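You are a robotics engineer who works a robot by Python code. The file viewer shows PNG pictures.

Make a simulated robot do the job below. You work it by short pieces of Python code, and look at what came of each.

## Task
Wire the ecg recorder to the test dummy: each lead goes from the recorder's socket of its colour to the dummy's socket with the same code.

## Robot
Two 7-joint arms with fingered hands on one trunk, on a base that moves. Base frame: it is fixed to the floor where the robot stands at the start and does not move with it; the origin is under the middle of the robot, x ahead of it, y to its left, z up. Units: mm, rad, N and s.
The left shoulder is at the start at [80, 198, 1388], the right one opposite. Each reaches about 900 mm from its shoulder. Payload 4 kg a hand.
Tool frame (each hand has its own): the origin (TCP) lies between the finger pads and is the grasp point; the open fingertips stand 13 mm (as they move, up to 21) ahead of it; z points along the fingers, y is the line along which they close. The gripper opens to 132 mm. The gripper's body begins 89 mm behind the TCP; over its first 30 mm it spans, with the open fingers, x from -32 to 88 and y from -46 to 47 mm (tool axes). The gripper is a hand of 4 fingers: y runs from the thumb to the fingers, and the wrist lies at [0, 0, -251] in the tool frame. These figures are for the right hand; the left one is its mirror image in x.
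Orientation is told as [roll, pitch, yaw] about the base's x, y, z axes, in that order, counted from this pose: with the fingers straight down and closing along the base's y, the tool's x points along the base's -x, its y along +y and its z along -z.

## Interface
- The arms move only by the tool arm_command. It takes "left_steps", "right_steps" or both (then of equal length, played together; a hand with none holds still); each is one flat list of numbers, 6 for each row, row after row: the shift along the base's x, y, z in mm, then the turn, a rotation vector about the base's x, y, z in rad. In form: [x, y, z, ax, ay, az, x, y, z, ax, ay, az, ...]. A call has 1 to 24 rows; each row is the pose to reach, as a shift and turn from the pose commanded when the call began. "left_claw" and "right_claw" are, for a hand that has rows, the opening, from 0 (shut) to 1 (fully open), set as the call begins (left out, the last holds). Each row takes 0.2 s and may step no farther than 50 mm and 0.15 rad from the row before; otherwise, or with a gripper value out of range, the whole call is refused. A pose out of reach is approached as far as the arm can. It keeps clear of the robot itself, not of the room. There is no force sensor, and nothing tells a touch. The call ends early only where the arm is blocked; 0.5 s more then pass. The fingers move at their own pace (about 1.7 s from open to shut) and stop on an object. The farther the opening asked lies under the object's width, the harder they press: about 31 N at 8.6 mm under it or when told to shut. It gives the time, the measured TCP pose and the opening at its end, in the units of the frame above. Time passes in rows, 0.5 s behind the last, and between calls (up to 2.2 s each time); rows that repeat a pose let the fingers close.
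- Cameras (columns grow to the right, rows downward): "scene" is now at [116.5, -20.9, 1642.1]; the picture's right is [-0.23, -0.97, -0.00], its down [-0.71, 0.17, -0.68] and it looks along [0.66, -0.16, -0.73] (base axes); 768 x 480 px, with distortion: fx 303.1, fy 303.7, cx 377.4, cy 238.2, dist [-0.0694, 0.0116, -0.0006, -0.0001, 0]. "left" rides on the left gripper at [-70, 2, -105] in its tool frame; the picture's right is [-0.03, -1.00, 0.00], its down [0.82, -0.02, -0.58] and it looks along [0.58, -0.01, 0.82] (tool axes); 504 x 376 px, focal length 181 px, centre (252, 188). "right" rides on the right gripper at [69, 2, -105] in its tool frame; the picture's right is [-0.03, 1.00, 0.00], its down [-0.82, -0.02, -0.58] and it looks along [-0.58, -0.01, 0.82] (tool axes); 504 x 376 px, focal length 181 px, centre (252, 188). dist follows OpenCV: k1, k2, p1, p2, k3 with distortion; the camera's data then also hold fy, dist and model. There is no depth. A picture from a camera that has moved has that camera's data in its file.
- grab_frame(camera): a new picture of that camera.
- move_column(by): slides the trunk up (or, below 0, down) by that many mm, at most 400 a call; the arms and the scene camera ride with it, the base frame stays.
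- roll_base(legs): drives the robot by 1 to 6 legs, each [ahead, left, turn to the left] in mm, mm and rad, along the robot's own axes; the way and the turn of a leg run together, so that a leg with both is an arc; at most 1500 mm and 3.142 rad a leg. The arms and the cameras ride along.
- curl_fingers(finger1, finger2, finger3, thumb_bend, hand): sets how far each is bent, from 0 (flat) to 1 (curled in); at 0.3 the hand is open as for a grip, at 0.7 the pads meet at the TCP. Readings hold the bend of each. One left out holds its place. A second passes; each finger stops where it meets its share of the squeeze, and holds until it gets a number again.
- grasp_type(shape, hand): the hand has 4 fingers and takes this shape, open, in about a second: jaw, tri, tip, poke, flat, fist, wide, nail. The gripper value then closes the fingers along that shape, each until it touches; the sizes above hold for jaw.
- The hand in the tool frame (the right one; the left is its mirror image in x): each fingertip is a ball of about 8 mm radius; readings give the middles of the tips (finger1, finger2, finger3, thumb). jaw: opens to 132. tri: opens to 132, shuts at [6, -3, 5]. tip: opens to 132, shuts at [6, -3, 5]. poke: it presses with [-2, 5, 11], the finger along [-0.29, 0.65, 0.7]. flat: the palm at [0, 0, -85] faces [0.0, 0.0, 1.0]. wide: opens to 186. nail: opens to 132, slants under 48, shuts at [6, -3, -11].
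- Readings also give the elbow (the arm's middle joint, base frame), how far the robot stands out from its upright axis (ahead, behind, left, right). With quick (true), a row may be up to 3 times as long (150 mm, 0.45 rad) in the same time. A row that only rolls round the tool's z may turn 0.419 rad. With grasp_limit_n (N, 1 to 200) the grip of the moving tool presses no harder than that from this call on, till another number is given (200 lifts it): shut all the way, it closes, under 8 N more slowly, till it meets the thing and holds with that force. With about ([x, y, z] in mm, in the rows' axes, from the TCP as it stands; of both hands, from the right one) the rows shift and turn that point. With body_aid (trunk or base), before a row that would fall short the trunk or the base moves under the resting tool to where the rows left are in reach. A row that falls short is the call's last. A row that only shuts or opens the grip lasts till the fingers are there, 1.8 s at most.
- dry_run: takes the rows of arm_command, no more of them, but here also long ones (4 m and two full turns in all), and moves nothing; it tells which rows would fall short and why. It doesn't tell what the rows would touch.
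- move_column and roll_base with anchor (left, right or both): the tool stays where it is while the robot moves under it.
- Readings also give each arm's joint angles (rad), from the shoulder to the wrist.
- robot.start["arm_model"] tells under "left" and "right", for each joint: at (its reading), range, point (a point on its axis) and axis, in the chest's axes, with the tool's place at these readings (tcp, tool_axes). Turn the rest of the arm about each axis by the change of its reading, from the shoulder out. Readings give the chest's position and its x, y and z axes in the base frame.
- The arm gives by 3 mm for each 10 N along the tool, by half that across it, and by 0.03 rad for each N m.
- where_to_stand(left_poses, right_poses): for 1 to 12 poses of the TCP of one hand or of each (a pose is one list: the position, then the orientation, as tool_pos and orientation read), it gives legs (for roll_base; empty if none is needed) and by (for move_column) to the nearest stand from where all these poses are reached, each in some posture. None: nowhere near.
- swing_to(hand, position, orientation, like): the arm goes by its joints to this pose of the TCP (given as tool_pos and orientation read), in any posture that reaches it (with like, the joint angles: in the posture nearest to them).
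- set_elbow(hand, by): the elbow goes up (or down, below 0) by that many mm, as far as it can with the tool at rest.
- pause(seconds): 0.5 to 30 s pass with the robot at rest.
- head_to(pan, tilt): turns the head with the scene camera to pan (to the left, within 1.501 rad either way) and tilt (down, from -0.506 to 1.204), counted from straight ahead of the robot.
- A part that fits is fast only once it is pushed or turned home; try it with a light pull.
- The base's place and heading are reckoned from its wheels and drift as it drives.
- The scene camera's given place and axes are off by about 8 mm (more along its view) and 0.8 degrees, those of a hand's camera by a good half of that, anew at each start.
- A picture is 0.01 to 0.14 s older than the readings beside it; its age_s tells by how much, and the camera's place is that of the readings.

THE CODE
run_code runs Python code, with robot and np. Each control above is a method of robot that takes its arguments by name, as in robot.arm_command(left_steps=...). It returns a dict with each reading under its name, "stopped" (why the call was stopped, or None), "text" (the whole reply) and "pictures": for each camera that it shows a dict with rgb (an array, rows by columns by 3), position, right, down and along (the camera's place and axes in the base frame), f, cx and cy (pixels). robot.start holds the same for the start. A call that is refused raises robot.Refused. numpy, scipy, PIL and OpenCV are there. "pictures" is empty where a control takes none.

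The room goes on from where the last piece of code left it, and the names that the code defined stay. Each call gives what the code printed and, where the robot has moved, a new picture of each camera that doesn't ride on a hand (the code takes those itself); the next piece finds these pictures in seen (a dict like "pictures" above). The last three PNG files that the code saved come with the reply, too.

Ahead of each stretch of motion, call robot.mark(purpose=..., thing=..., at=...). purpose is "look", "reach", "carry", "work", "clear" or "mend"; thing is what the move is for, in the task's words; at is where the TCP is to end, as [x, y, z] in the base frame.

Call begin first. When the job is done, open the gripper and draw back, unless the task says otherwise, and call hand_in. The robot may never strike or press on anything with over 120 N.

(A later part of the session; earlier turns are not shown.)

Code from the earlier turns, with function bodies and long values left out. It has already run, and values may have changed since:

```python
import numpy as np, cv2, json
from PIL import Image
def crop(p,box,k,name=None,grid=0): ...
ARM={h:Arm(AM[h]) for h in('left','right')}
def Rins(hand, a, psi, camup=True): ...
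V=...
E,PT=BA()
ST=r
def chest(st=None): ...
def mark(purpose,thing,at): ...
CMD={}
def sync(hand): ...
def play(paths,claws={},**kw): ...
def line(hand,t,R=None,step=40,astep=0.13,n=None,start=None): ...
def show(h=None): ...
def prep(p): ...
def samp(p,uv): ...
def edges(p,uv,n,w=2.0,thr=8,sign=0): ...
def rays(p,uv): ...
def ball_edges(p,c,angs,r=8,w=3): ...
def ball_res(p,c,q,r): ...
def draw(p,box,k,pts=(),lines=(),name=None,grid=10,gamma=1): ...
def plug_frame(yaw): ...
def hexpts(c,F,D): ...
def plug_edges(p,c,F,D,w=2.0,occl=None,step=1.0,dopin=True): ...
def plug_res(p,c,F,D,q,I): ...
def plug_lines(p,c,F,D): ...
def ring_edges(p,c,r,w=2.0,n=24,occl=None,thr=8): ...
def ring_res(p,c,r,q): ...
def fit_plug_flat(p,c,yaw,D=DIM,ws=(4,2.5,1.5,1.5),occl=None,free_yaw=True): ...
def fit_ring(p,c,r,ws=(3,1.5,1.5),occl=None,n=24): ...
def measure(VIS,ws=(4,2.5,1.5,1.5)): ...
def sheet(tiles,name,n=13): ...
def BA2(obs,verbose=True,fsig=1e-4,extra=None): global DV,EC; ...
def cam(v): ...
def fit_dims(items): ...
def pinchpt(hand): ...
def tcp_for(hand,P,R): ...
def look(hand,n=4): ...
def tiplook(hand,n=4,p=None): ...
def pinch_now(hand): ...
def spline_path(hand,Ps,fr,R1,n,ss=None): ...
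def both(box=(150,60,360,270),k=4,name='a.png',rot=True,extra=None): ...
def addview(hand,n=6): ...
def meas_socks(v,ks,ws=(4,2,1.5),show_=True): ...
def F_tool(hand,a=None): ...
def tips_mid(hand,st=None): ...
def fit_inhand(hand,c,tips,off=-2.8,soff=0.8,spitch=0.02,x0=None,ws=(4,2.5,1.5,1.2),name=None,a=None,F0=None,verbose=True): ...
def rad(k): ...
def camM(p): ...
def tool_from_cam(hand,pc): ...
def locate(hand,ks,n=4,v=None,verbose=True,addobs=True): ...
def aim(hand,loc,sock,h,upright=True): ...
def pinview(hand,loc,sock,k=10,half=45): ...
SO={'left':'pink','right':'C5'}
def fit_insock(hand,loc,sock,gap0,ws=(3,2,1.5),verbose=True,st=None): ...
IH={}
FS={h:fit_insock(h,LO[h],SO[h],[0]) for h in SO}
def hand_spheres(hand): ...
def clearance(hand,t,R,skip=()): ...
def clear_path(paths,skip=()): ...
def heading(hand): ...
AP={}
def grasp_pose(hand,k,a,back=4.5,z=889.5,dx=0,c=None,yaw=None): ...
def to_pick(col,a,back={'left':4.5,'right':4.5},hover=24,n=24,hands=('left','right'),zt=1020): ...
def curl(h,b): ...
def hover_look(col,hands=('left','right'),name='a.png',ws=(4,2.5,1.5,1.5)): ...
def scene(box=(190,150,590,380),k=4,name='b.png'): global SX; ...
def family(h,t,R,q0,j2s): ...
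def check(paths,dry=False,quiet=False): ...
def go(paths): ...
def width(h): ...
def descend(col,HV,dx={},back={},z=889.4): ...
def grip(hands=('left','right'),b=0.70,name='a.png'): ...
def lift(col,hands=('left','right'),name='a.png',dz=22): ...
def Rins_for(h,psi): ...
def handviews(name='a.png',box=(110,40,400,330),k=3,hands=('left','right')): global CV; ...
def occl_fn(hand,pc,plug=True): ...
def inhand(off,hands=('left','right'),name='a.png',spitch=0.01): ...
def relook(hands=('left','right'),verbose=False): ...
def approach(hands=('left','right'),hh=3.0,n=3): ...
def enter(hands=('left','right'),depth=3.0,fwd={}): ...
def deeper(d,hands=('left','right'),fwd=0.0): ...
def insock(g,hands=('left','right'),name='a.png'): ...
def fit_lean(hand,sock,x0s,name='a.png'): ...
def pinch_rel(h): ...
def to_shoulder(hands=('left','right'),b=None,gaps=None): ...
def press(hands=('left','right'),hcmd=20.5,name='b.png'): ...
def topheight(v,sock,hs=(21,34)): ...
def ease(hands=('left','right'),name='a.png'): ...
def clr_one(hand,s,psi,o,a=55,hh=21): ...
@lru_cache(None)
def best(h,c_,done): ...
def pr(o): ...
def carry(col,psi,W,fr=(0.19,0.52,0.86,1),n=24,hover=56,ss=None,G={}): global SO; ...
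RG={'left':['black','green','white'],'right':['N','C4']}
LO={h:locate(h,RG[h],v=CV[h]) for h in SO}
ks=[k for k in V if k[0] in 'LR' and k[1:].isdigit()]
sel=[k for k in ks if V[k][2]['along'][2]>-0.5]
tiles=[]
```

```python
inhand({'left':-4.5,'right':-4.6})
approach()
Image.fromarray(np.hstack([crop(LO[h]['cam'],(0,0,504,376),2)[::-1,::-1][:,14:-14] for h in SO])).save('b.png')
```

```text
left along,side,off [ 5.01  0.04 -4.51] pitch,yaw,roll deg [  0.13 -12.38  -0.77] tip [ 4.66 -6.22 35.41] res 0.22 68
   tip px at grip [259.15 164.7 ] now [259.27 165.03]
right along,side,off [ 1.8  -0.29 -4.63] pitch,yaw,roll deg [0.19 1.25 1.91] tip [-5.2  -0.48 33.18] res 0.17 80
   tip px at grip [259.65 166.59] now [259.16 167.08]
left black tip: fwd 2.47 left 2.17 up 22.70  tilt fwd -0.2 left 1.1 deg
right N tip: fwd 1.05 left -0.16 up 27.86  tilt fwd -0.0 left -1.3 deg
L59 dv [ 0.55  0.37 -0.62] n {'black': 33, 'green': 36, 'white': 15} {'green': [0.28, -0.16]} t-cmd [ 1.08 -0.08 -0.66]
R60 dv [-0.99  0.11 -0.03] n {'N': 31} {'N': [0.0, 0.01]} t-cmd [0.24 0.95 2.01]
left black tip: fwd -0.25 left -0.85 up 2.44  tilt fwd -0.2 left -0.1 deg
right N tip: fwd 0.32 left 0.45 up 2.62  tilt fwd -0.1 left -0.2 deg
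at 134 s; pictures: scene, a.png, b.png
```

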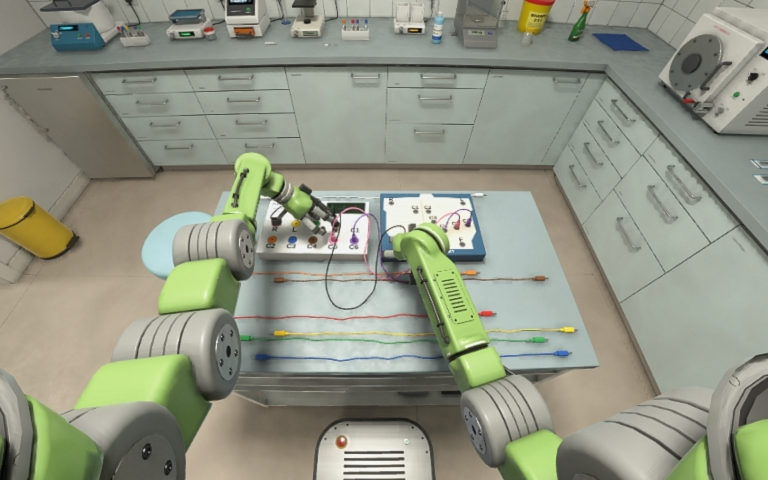

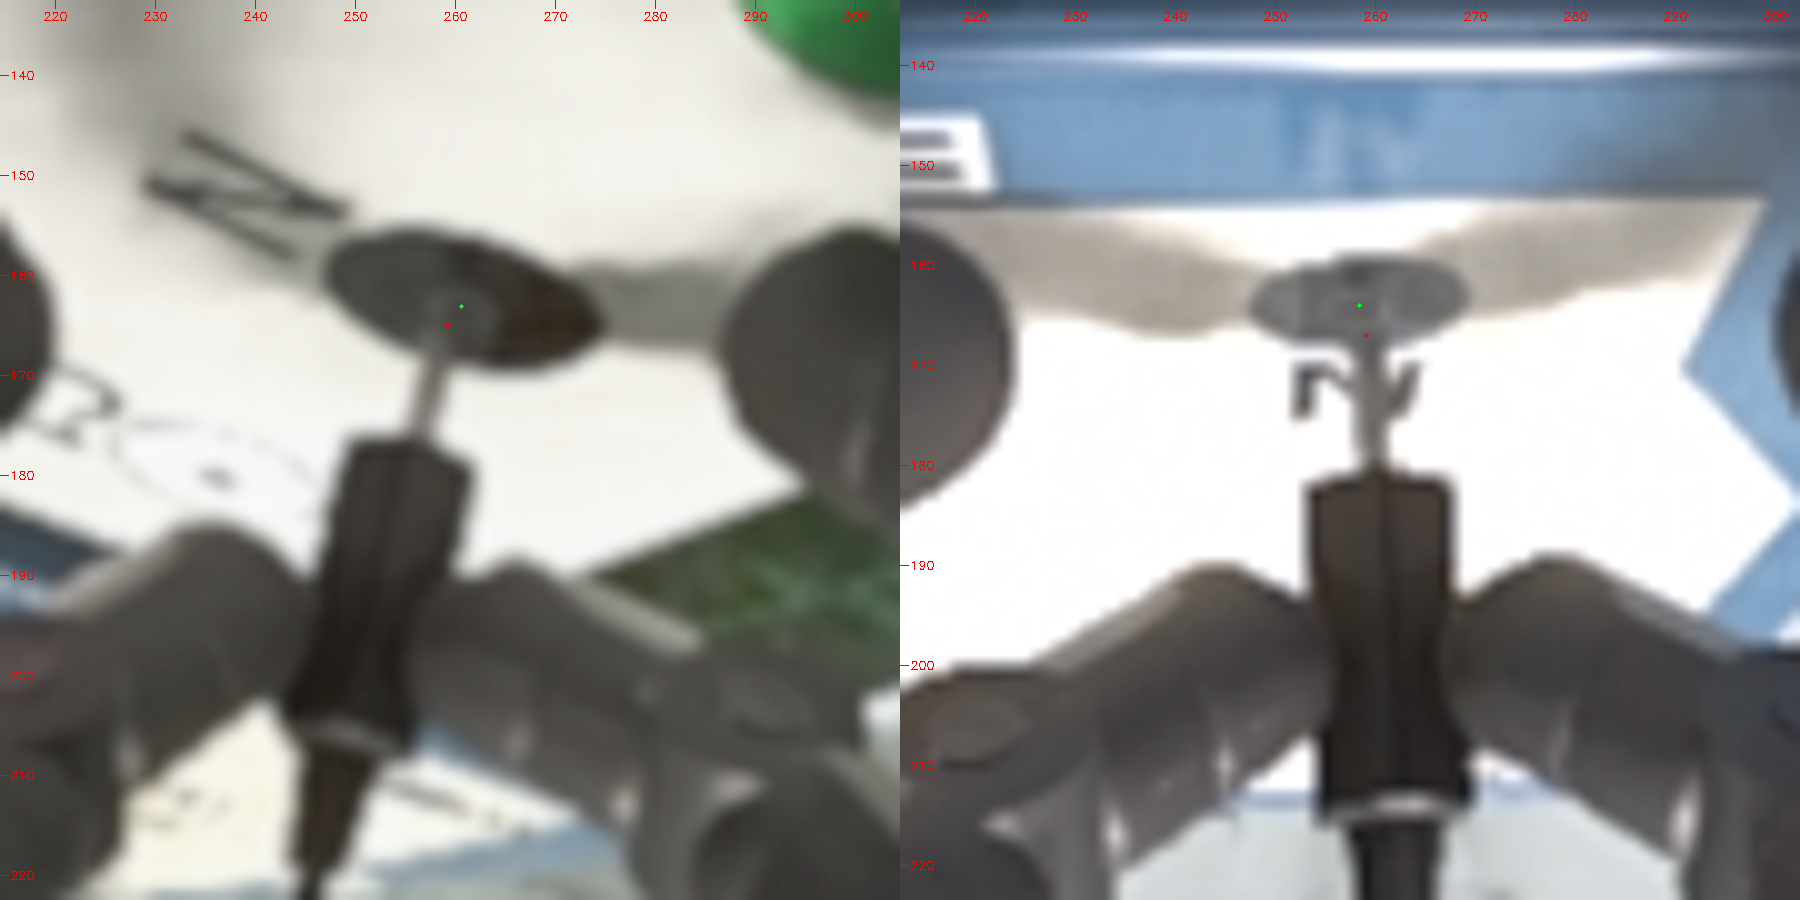

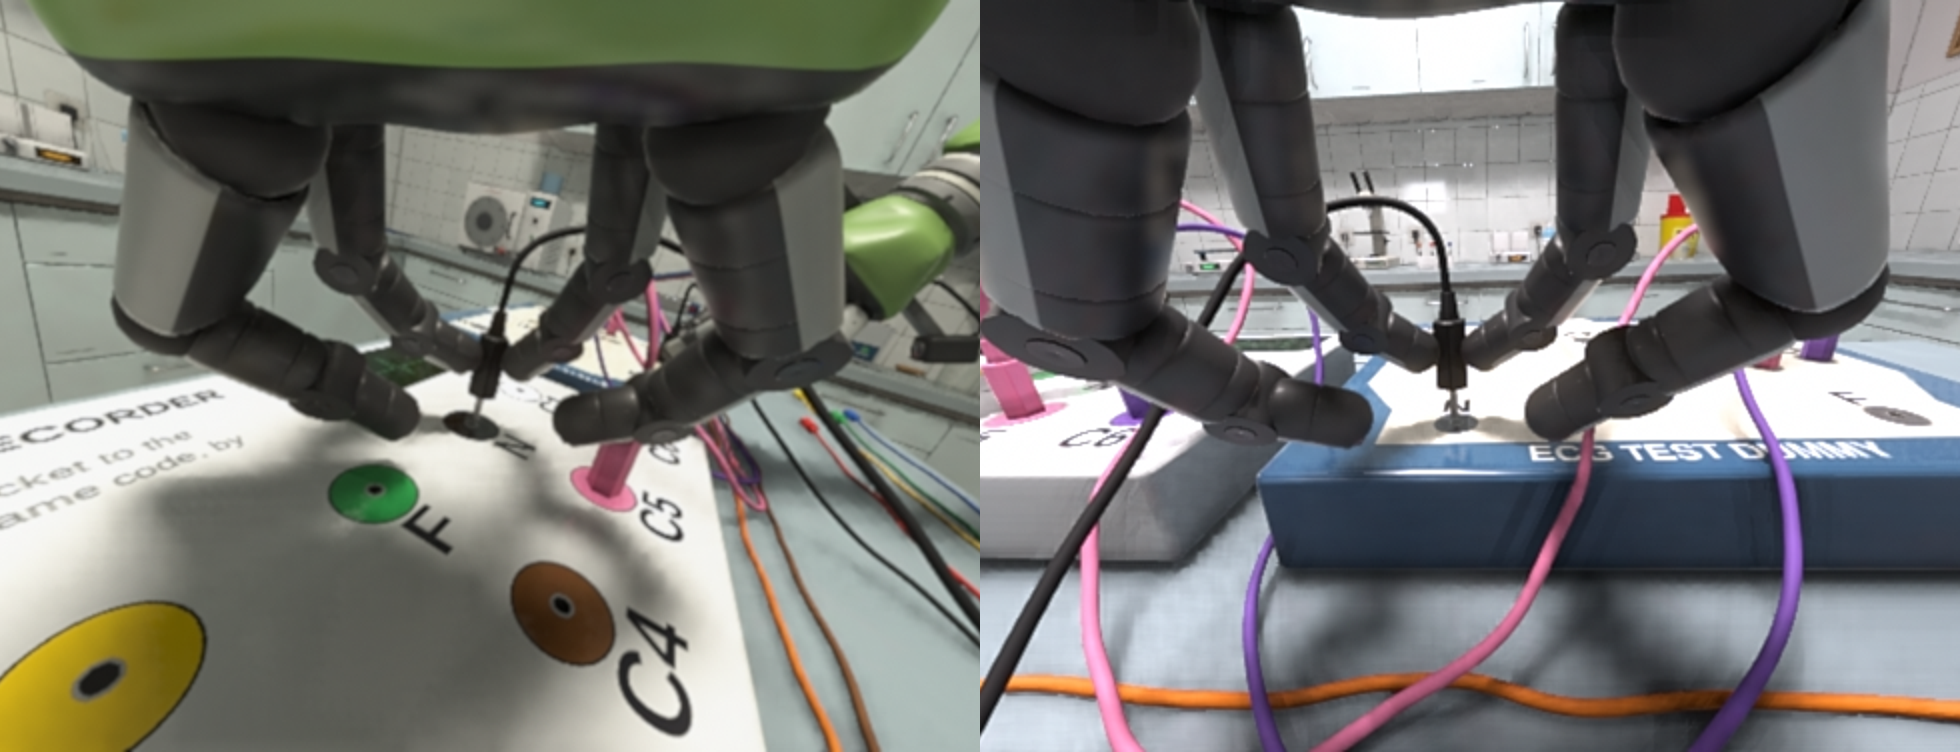

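```python
enter(depth=4,fwd={'left':0,'right':0})
```

```text
left black tip: fwd -0.25 left -0.85 up 2.44  tilt fwd -0.2 left -0.1 deg
right N tip: fwd 0.32 left 0.45 up 2.62  tilt fwd -0.1 left -0.2 deg
left black tip: fwd 0.55 left 0.74 up -2.34  tilt fwd -0.2 left -0.1 deg
   lag [ 1.85 -0.55  1.  ] width 23.4
right N tip: fwd -0.10 left 0.10 up -3.99  tilt fwd 0.0 left -0.3 deg
   lag [0.1  1.09 1.98] width 23.8
at 136 s; pictures: scene, a.png
```

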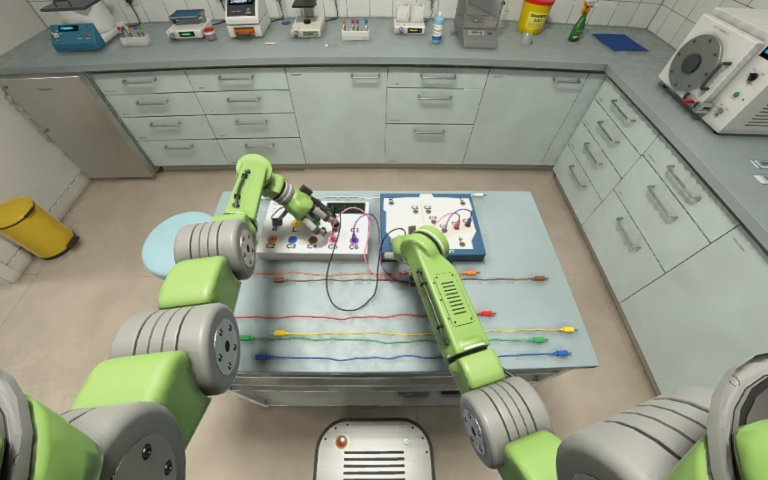

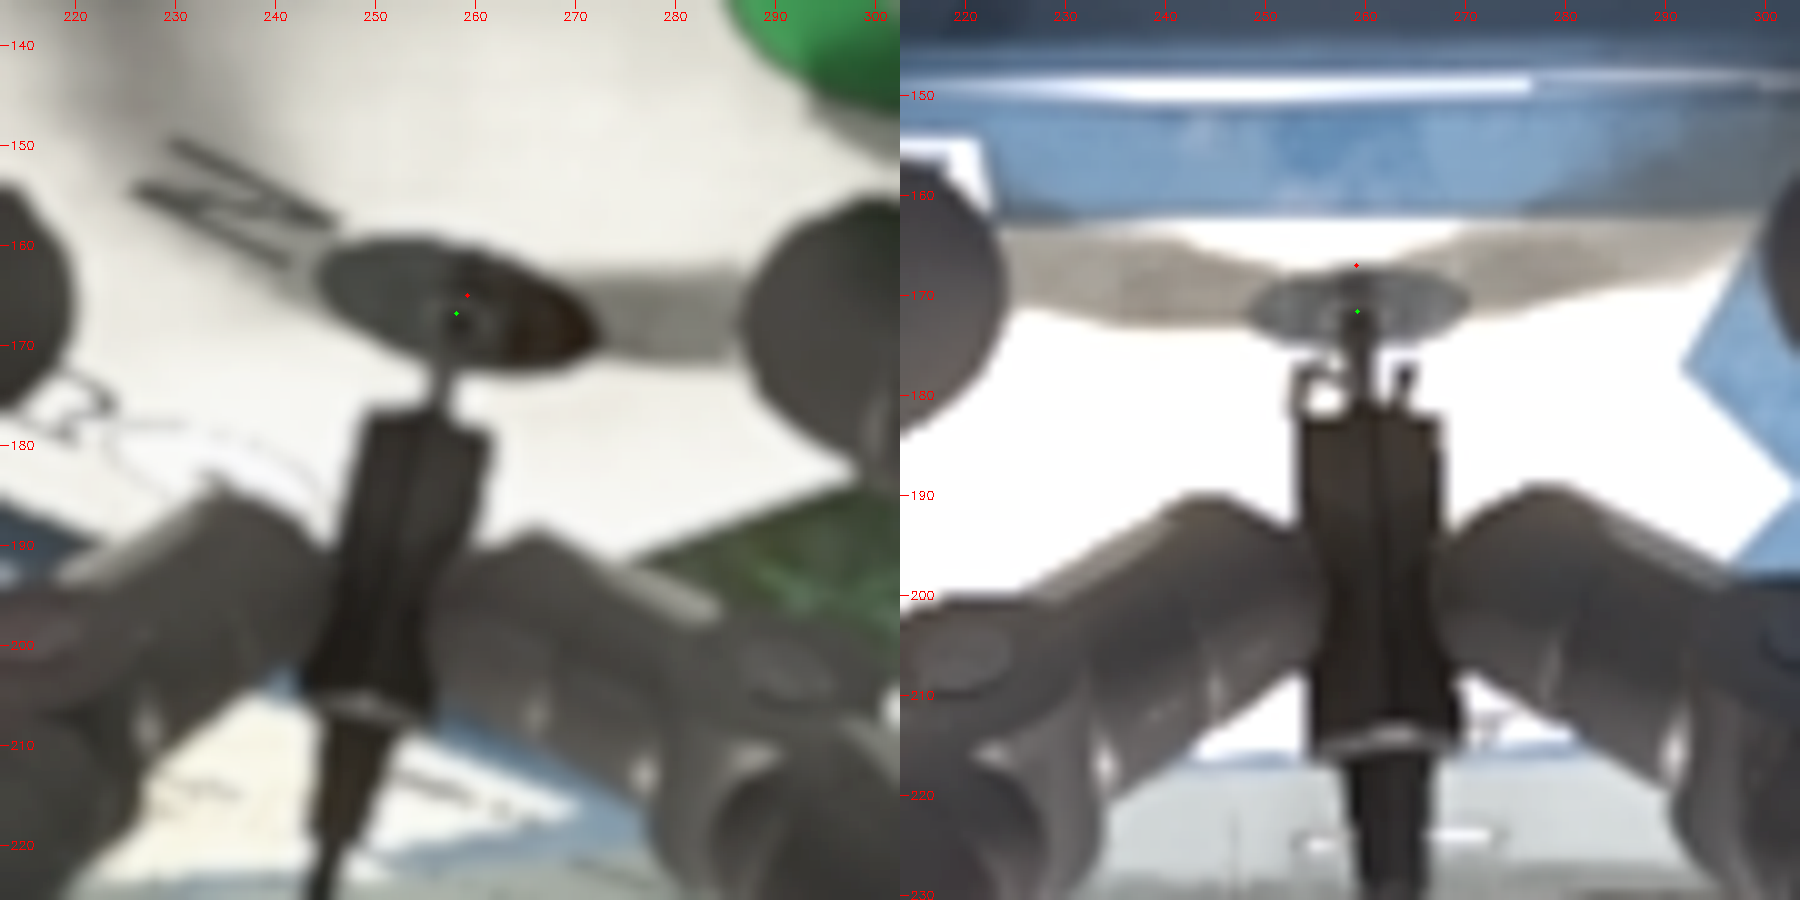

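```python
go({'left':line('left',CMD['left'][0]+[-0.4,-0.2,-4],n=3),'right':line('right',CMD['right'][0]+[0.3,0,-4],n=3)}); relook()
for h in SO: aim(h,LO[h],SO[h],3.0); print('   lag',LO[h]['t']-CMD[h][0],'width %.1f'%width(h))
Image.fromarray(np.hstack([pinview(h,LO[h],SO[h]) for h in SO])).save('b.png')
insock([6,8,10])
```

```text
left black tip: fwd 0.73 left 0.36 up -4.89  tilt fwd -0.1 left 0.0 deg
   lag [ 1.85 -0.51  2.38] width 23.4
right N tip: fwd 1.12 left 0.02 up -7.98  tilt fwd 0.1 left -0.2 deg
   lag [0.97 1.09 1.95] width 23.8
left black gap 7.02 pitch,yaw,roll [ -0.03  -0.04 -12.76] side 0.11 | pinch fwd -3.4 left -0.9 up 27.0 width 23.4
right N gap 6.59 pitch,yaw,roll [0.2  0.29 2.4 ] side 0.00 | pinch fwd -3.6 left 0.1 up 20.3 width 23.8
at 137 s; pictures: scene, b.png, a.png
```

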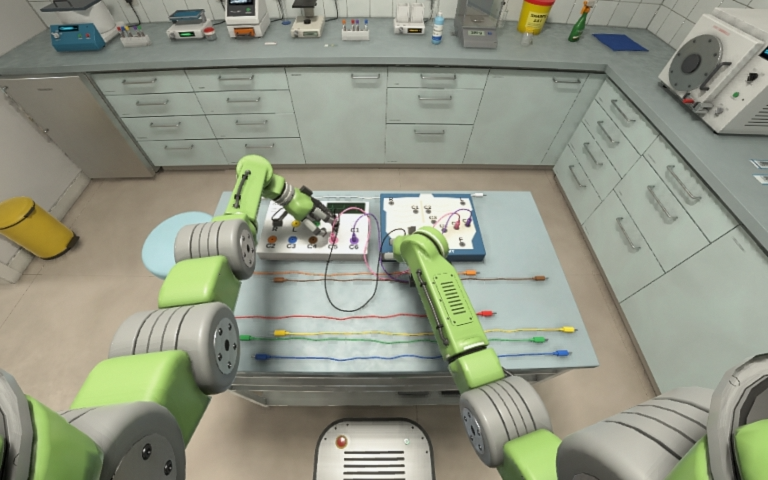

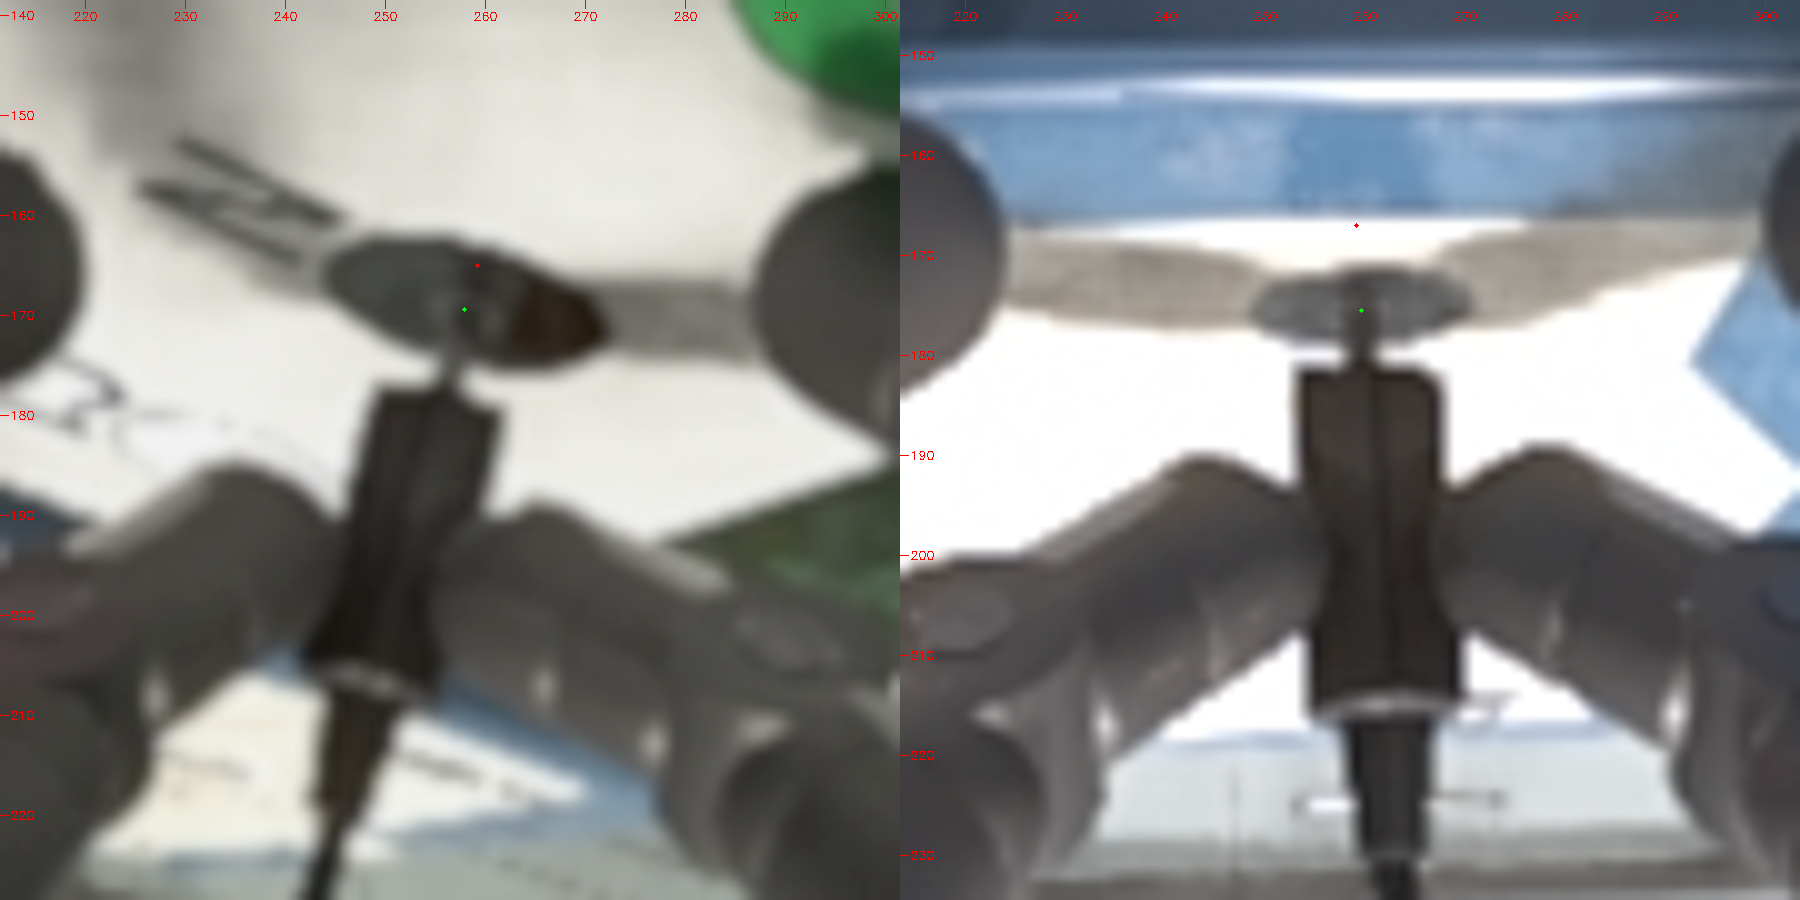

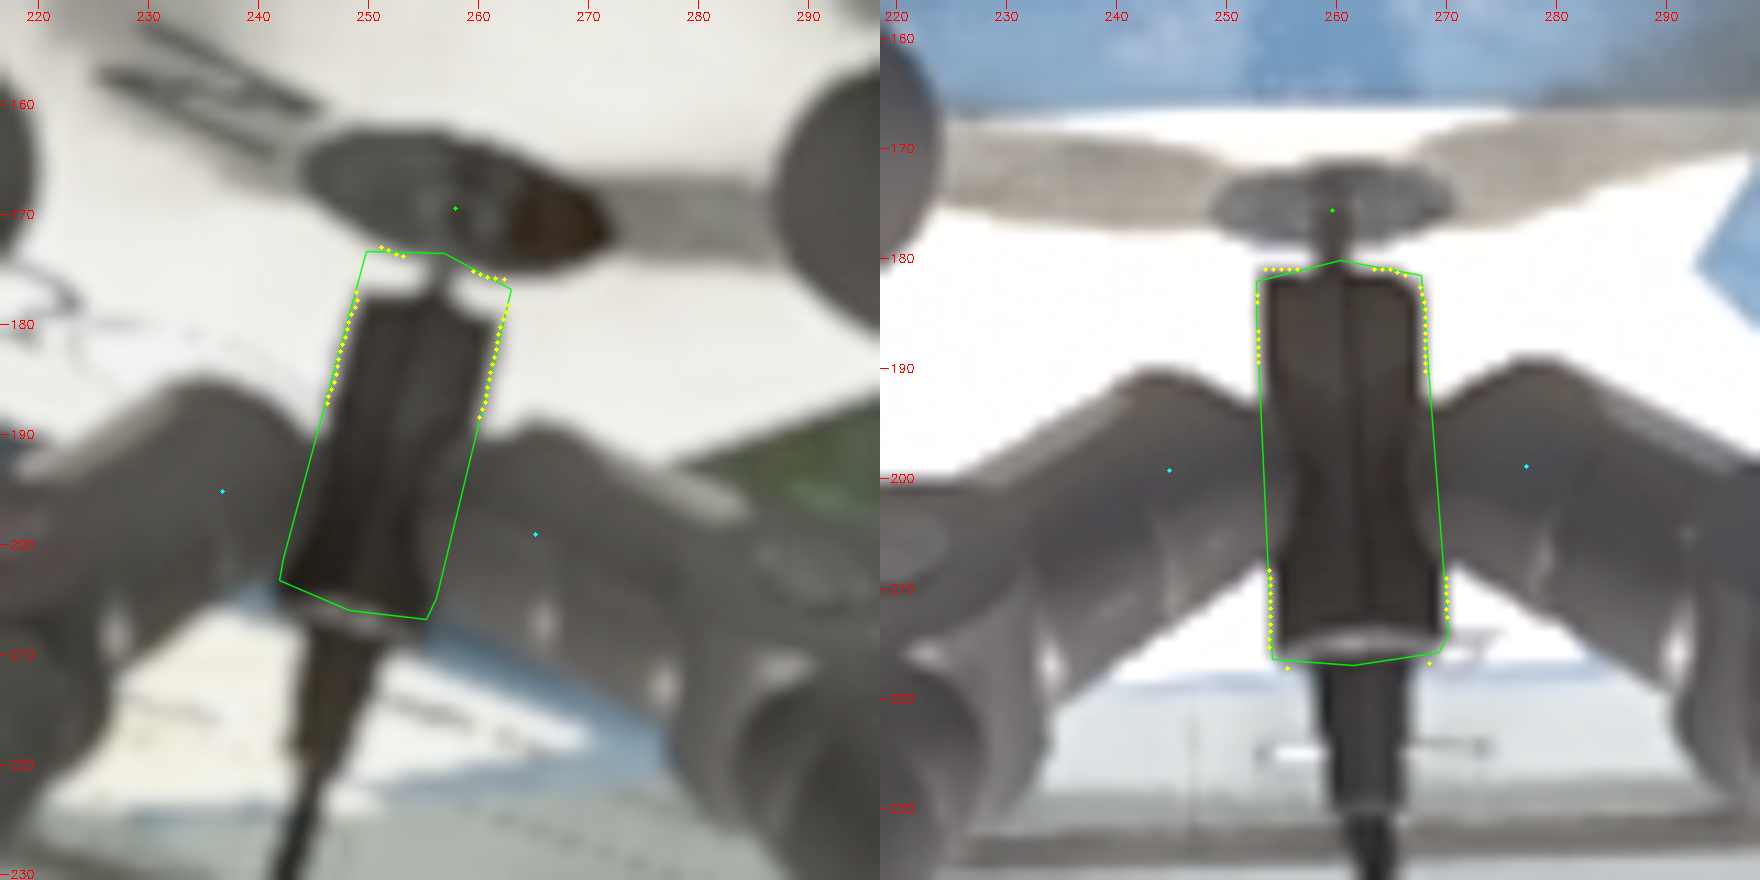

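```python
show(); print(chest()[0]); print(ARM['left'].rng); print(ST['text'][:600])
print(clearance('left',LO['left']['t'],LO['left']['R']))
crop(LO['left']['cam'],(0,0,504,376),3,'a.png'); im=np.array(Image.open('a.png'))[::-1,::-1]; Image.fromarray(im).save('a.png')
scene((250,180,380,270),12)
```

```text
left t [1015.76   28.45  948.4 ] err [ 3.12 -0.51  3.17] [ 1.64 -1.16  2.84] q [0.15, 0.876, 0.211, 0.255, 1.159, -1.676, -2.424] 
   w 40.6 [0.62, 0.65, 0.69, 0.44] [[-17.9, 27.1, -11.5], [19.3, 12.0, 9.9], [18.6, -10.8, 4.9], [-17.4, -28.2, -11.1]]
right t [ 924.5 -194.   941.8] err [0.19 1.95 2.07] [-6.94  0.79 -4.88] q [-0.264, -0.468, 1.279, 0.81, 0.206, -1.197, -0.997] 
   w 41.5 [0.62, 0.67, 0.67, 0.44] [[18.5, 27.8, -10.1], [-17.9, 11.9, 7.5], [-17.2, -11.9, 7.1], [18.5, -28.5, -11.1]]
[ 339.   -102.57 1407.1 ]
[[-1.87  1.87]
 [-1.15  2.16]
 [-0.45  1.66]
 [ 0.03  2.57]
 [-2.86  2.86]
 [-2.86  2.86]
 [-3.    3.  ]]
time_s: 136.6
left_tool_pos: [997.1, -195.9, 948.4]
left_orientation: [0.261, 0.591, 1.919]
left_grip_width: 40.6
left_shape: fingers
left_bend: [0.62, 0.65, 0.69, 0.44]
left_fingertips: [[-17.9, 27.1, -11.5], [19.3, 12.0, 9.9], [18.6, -10.8, 4.9], [-17.4, -28.2, -11.1]]
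left_joint angles: [0.15, 0.876, 0.211, 0.255, 1.159, -1.676, -2.424]
left_elbow: [721.8, -23.3, 1254.7]
right_tool_pos: [859.1, -392.8, 941.8]
right_orientation: [0.02, -0.61, -0.186]
right_grip_width: 41.5
right_shape: fingers
right_bend: [0.62, 0.67, 0.67, 0.44]
right_fingertips: [[18.5, 27.8, -10.1], [-17.9, 11.9, 7.5], [-
{'table': np.float64(52.073929405930926), 'box': np.float64(6.973929405930903), 'plugs': np.float64(13.480037532525508)}
at 137 s; pictures: a.png, b.png
```

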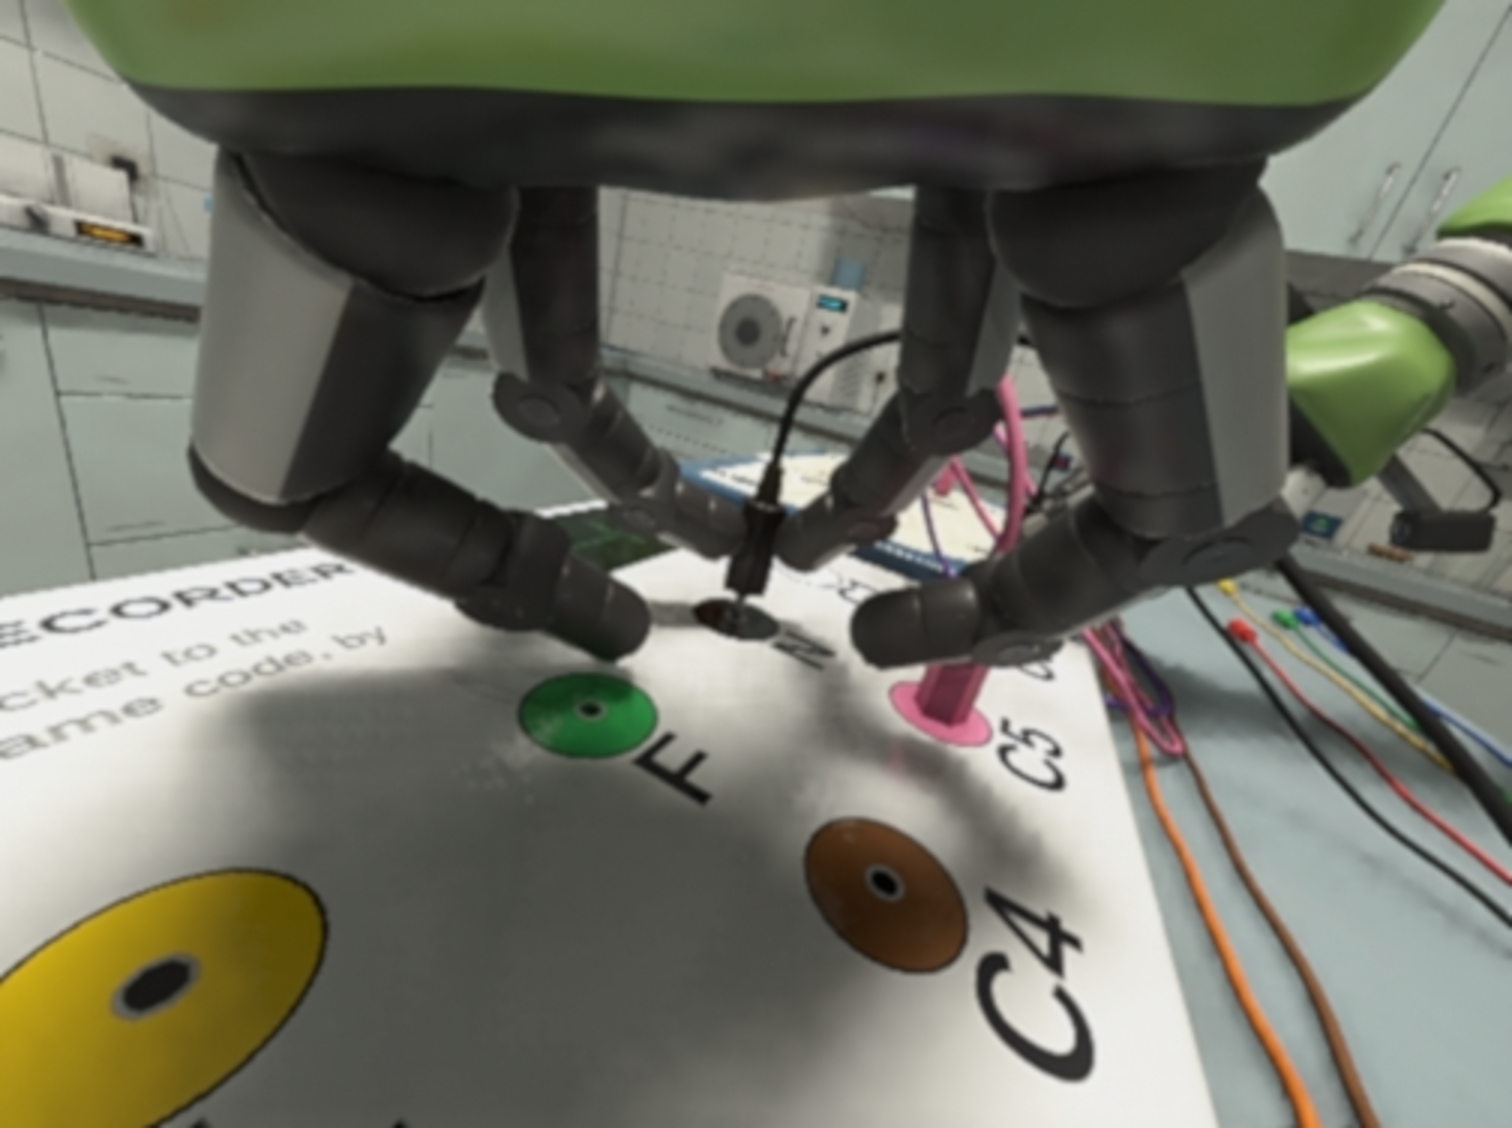

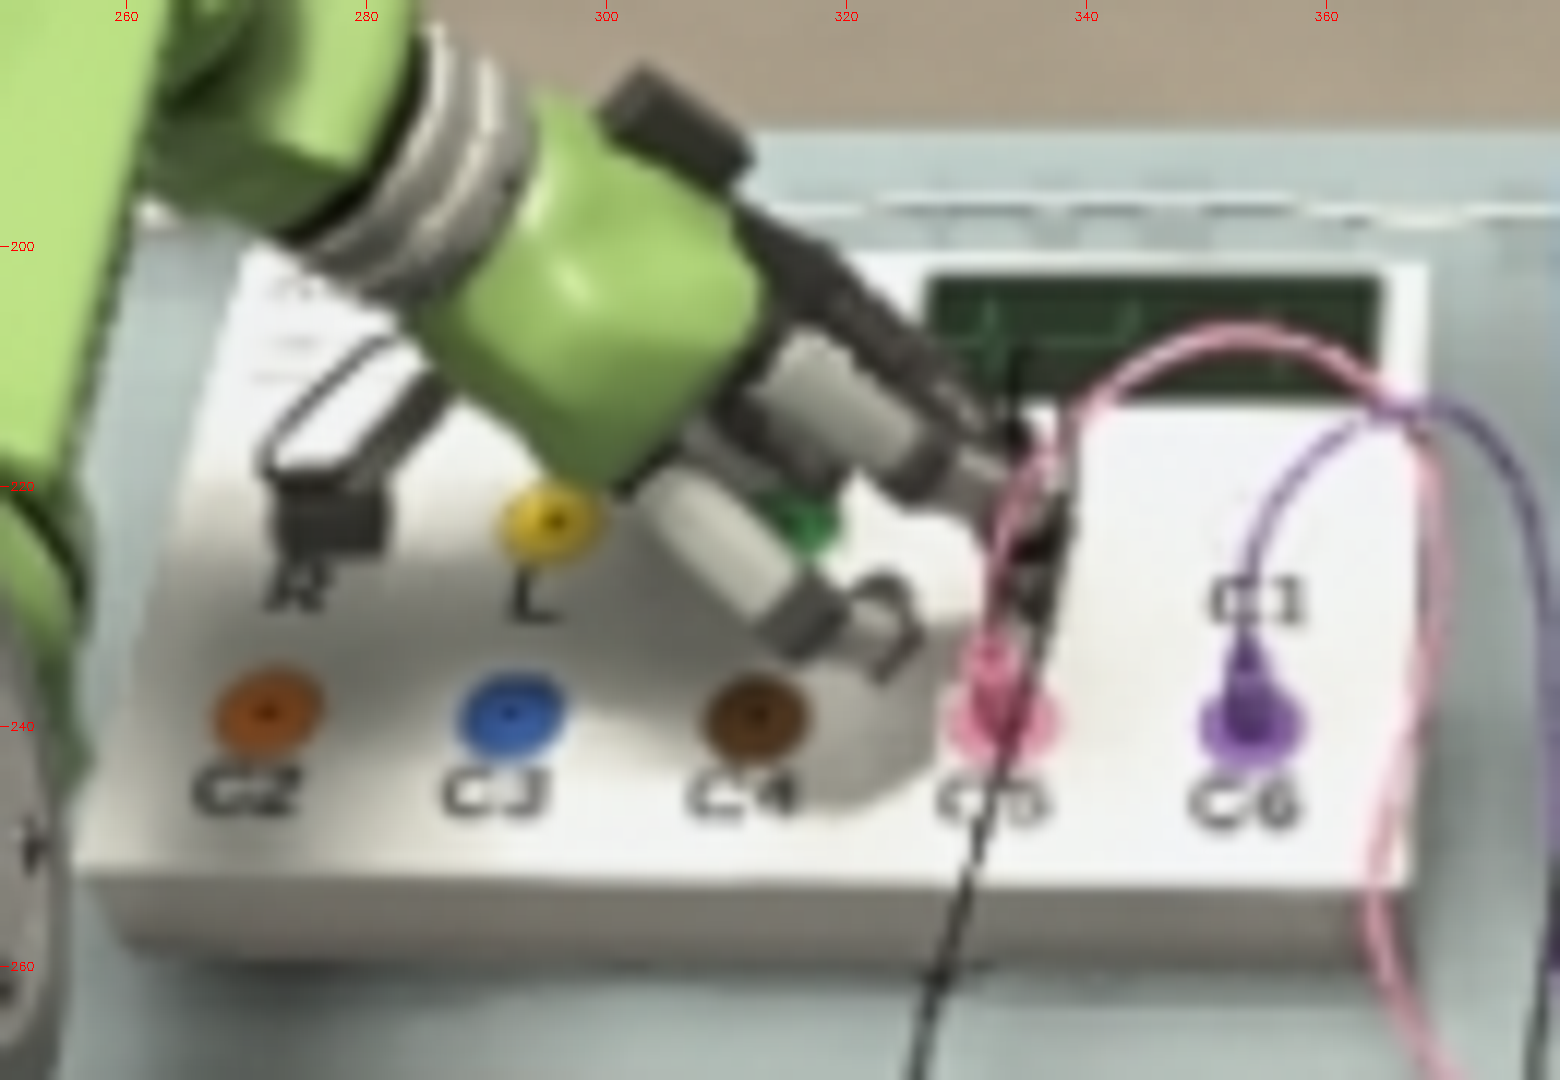

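```python
def to_shoulder(hands=('left','right'),b=None,gaps=None,psis={}):
    paths={}
    for h in hands:
        fw=heading(h); psi=np.radians(psis[h]) if h in psis else np.arctan2(fw[1],fw[0]); R=Rins(h,AP[h] if b is None else np.radians(90-b),psi)
        bias=np.clip((LO[h]['t']-CMD[h][0])*[1,1,0],-1.3,1.3)+[0,0,0.6]
        P=PT['s_'+SO[h]]+[0,0,(gaps or {}).get(h,FS[h]['gap'])+25+7.5]
        paths[h]=line(h,P-R@(pinchpt(h)+[0,0,0.7])-bias,R,step=12,astep=0.09)
        if len(paths[h])<2: paths[h]=line(h,*paths[h][-1],n=2)
    assert check(paths,quiet=True)
    mark('work','plugs of the %s lead'%SO['left'],paths[hands[0]][-1][0])
    for h in hands: curl(h,0.645); IH.pop(h,None)
    go(paths); relook(hands)
    for h in hands: print(h,'pinch',pinch_rel(h)[1])
    G_=[(gaps or {}).get(h,FS[h]['gap']) for h in hands]
    insock([min(G_)-1.5]+G_+[max(G_)+1.5],hands)
print(np.degrees(np.arctan2(heading('left')[1],heading('left')[0])))
for ps in(-60,-64,-68,-72):
    R=Rins('left',np.radians(57),np.radians(ps)); t=tcp_for('left',PT['s_black']+[0,0,30],R); ch,Rc=chest()
    q,ep,er=ARM['left'].ik(Rc.T@(t+[0,0,-10]-ch),Rc.T@R,np.array(ST['left_joint angles']),margin=0.0); print(ps,clearance('left',t,R),q,ep)
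```

```text
-83.20703494186982
-60 {'table': np.float64(60.494562745165354), 'box': np.float64(15.39456274516533), 'plugs': np.float64(0.3421477058007323)} [ 0.09  0.38  0.67  0.48  0.99 -1.55 -2.34] 0.1738370088509593
-64 {'table': np.float64(60.494562745165354), 'box': np.float64(15.39456274516533), 'plugs': np.float64(3.6896396333496178)} [ 0.1   0.45  0.61  0.45  1.02 -1.58 -2.4 ] 0.0469351927454253
-68 {'table': np.float64(60.494562745165354), 'box': np.float64(15.39456274516533), 'plugs': np.float64(7.44322004732858)} [ 0.11  0.53  0.54  0.42  1.04 -1.61 -2.47] 0.009023626502447962
-72 {'table': np.float64(60.494562745165354), 'box': np.float64(15.39456274516533), 'plugs': np.float64(11.372019073391165)} [ 0.11  0.62  0.46  0.38  1.06 -1.63 -2.54] 0.027690475952487352
at 137 s; pictures: none, as the robot has not moved
```

```python
to_shoulder(b=33,gaps={'left':9.3,'right':6.6},psis={'left':-70})
```

```text
left pinch [-0.32 -0.71 42.71]
right pinch [-2.41 -0.83 38.49]
left black gap 10.08 pitch,yaw,roll [ -0.03   0.7  -12.22] side -0.56 | pinch fwd -0.7 left -0.5 up 42.8 width 34.9
right N gap 6.77 pitch,yaw,roll [0.01 0.55 2.7 ] side 0.09 | pinch fwd -2.8 left -0.5 up 39.4 width 36.3
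at 140 s; pictures: scene, a.png
```

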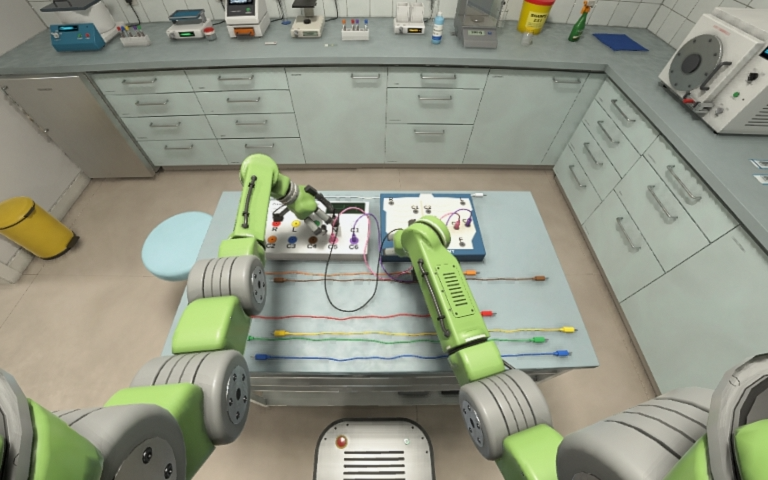

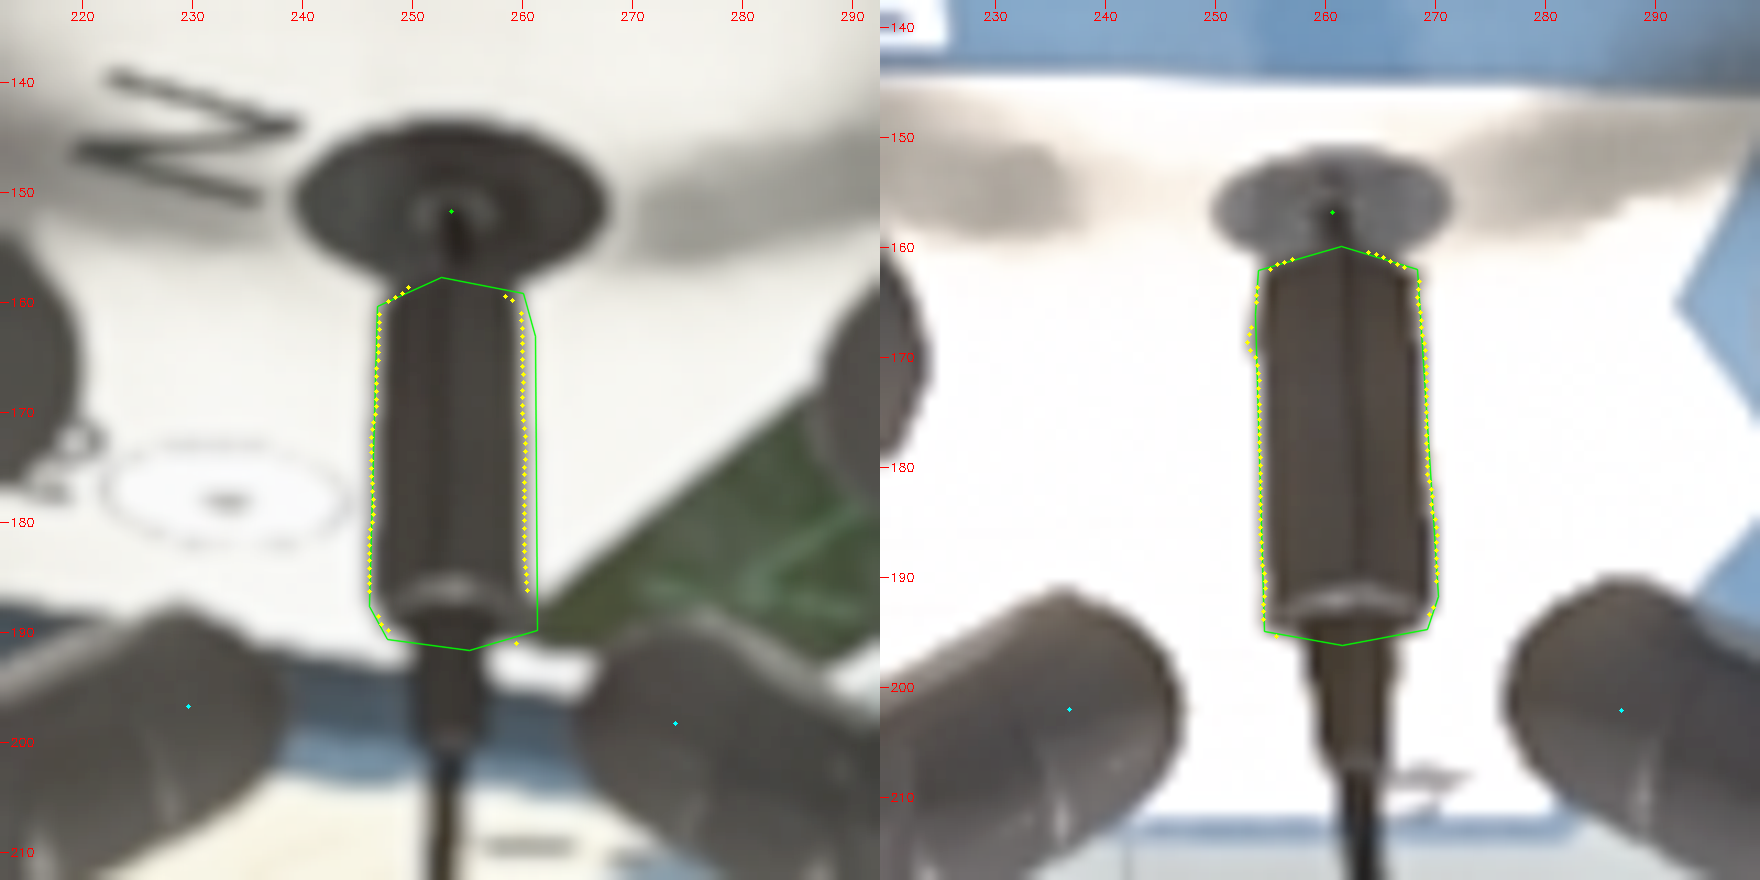

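```python
press()
print([topheight(LO[h]['v'],SO[h]) for h in SO])
```

```text
[17.4, 17.2]
left pinch [ 1.2   0.31 29.41] lag 10.2
right pinch [ 0.92  0.53 30.87] lag 10.0
left black gap 0.00 pitch,yaw,roll [-0.06 -0.08 14.06] side 0.82 | pinch fwd 0.5 left -0.1 up 29.7 width 18.2
right N gap -2.06 pitch,yaw,roll [-0.1  1.5  1.1] side -0.34 | pinch fwd 0.8 left 1.2 up 30.5 width 18.5
[25.3, 26.0]
at 145 s; pictures: scene, b.png
```

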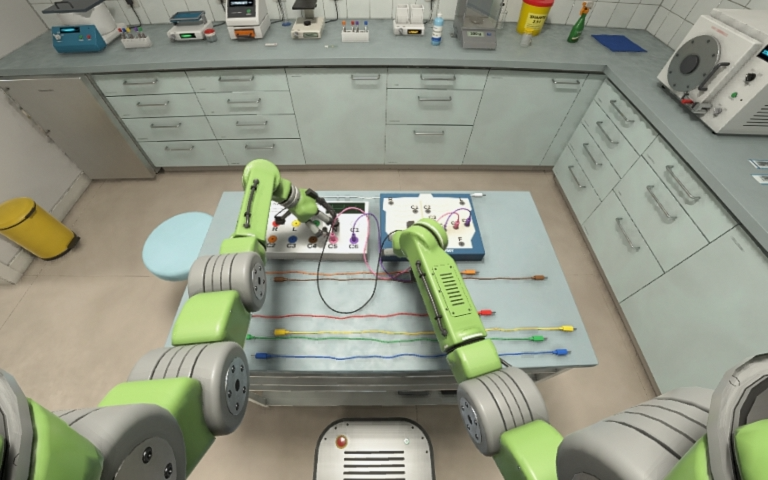

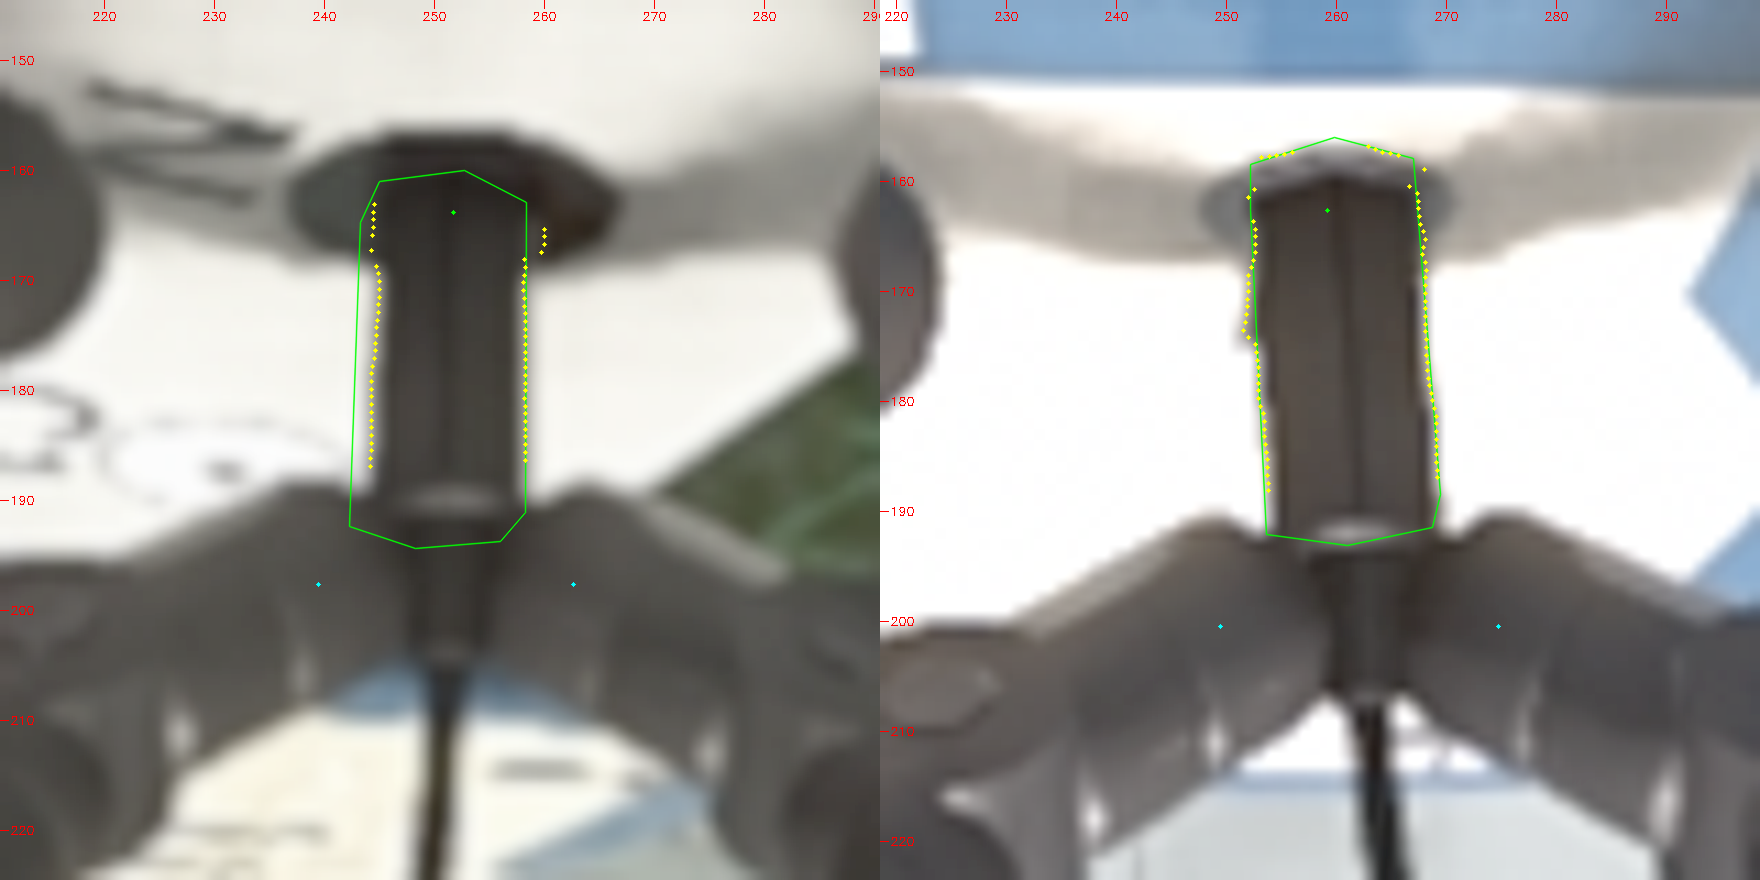

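```python
ease()
```

```text
pressed [25.3, 26.0]
pulled [25.2, 25.7] [array([ 0.77, -0.16, 31.03]), array([ 2.15, -0.06, 33.98])]
at 147 s; pictures: scene, a.png
```

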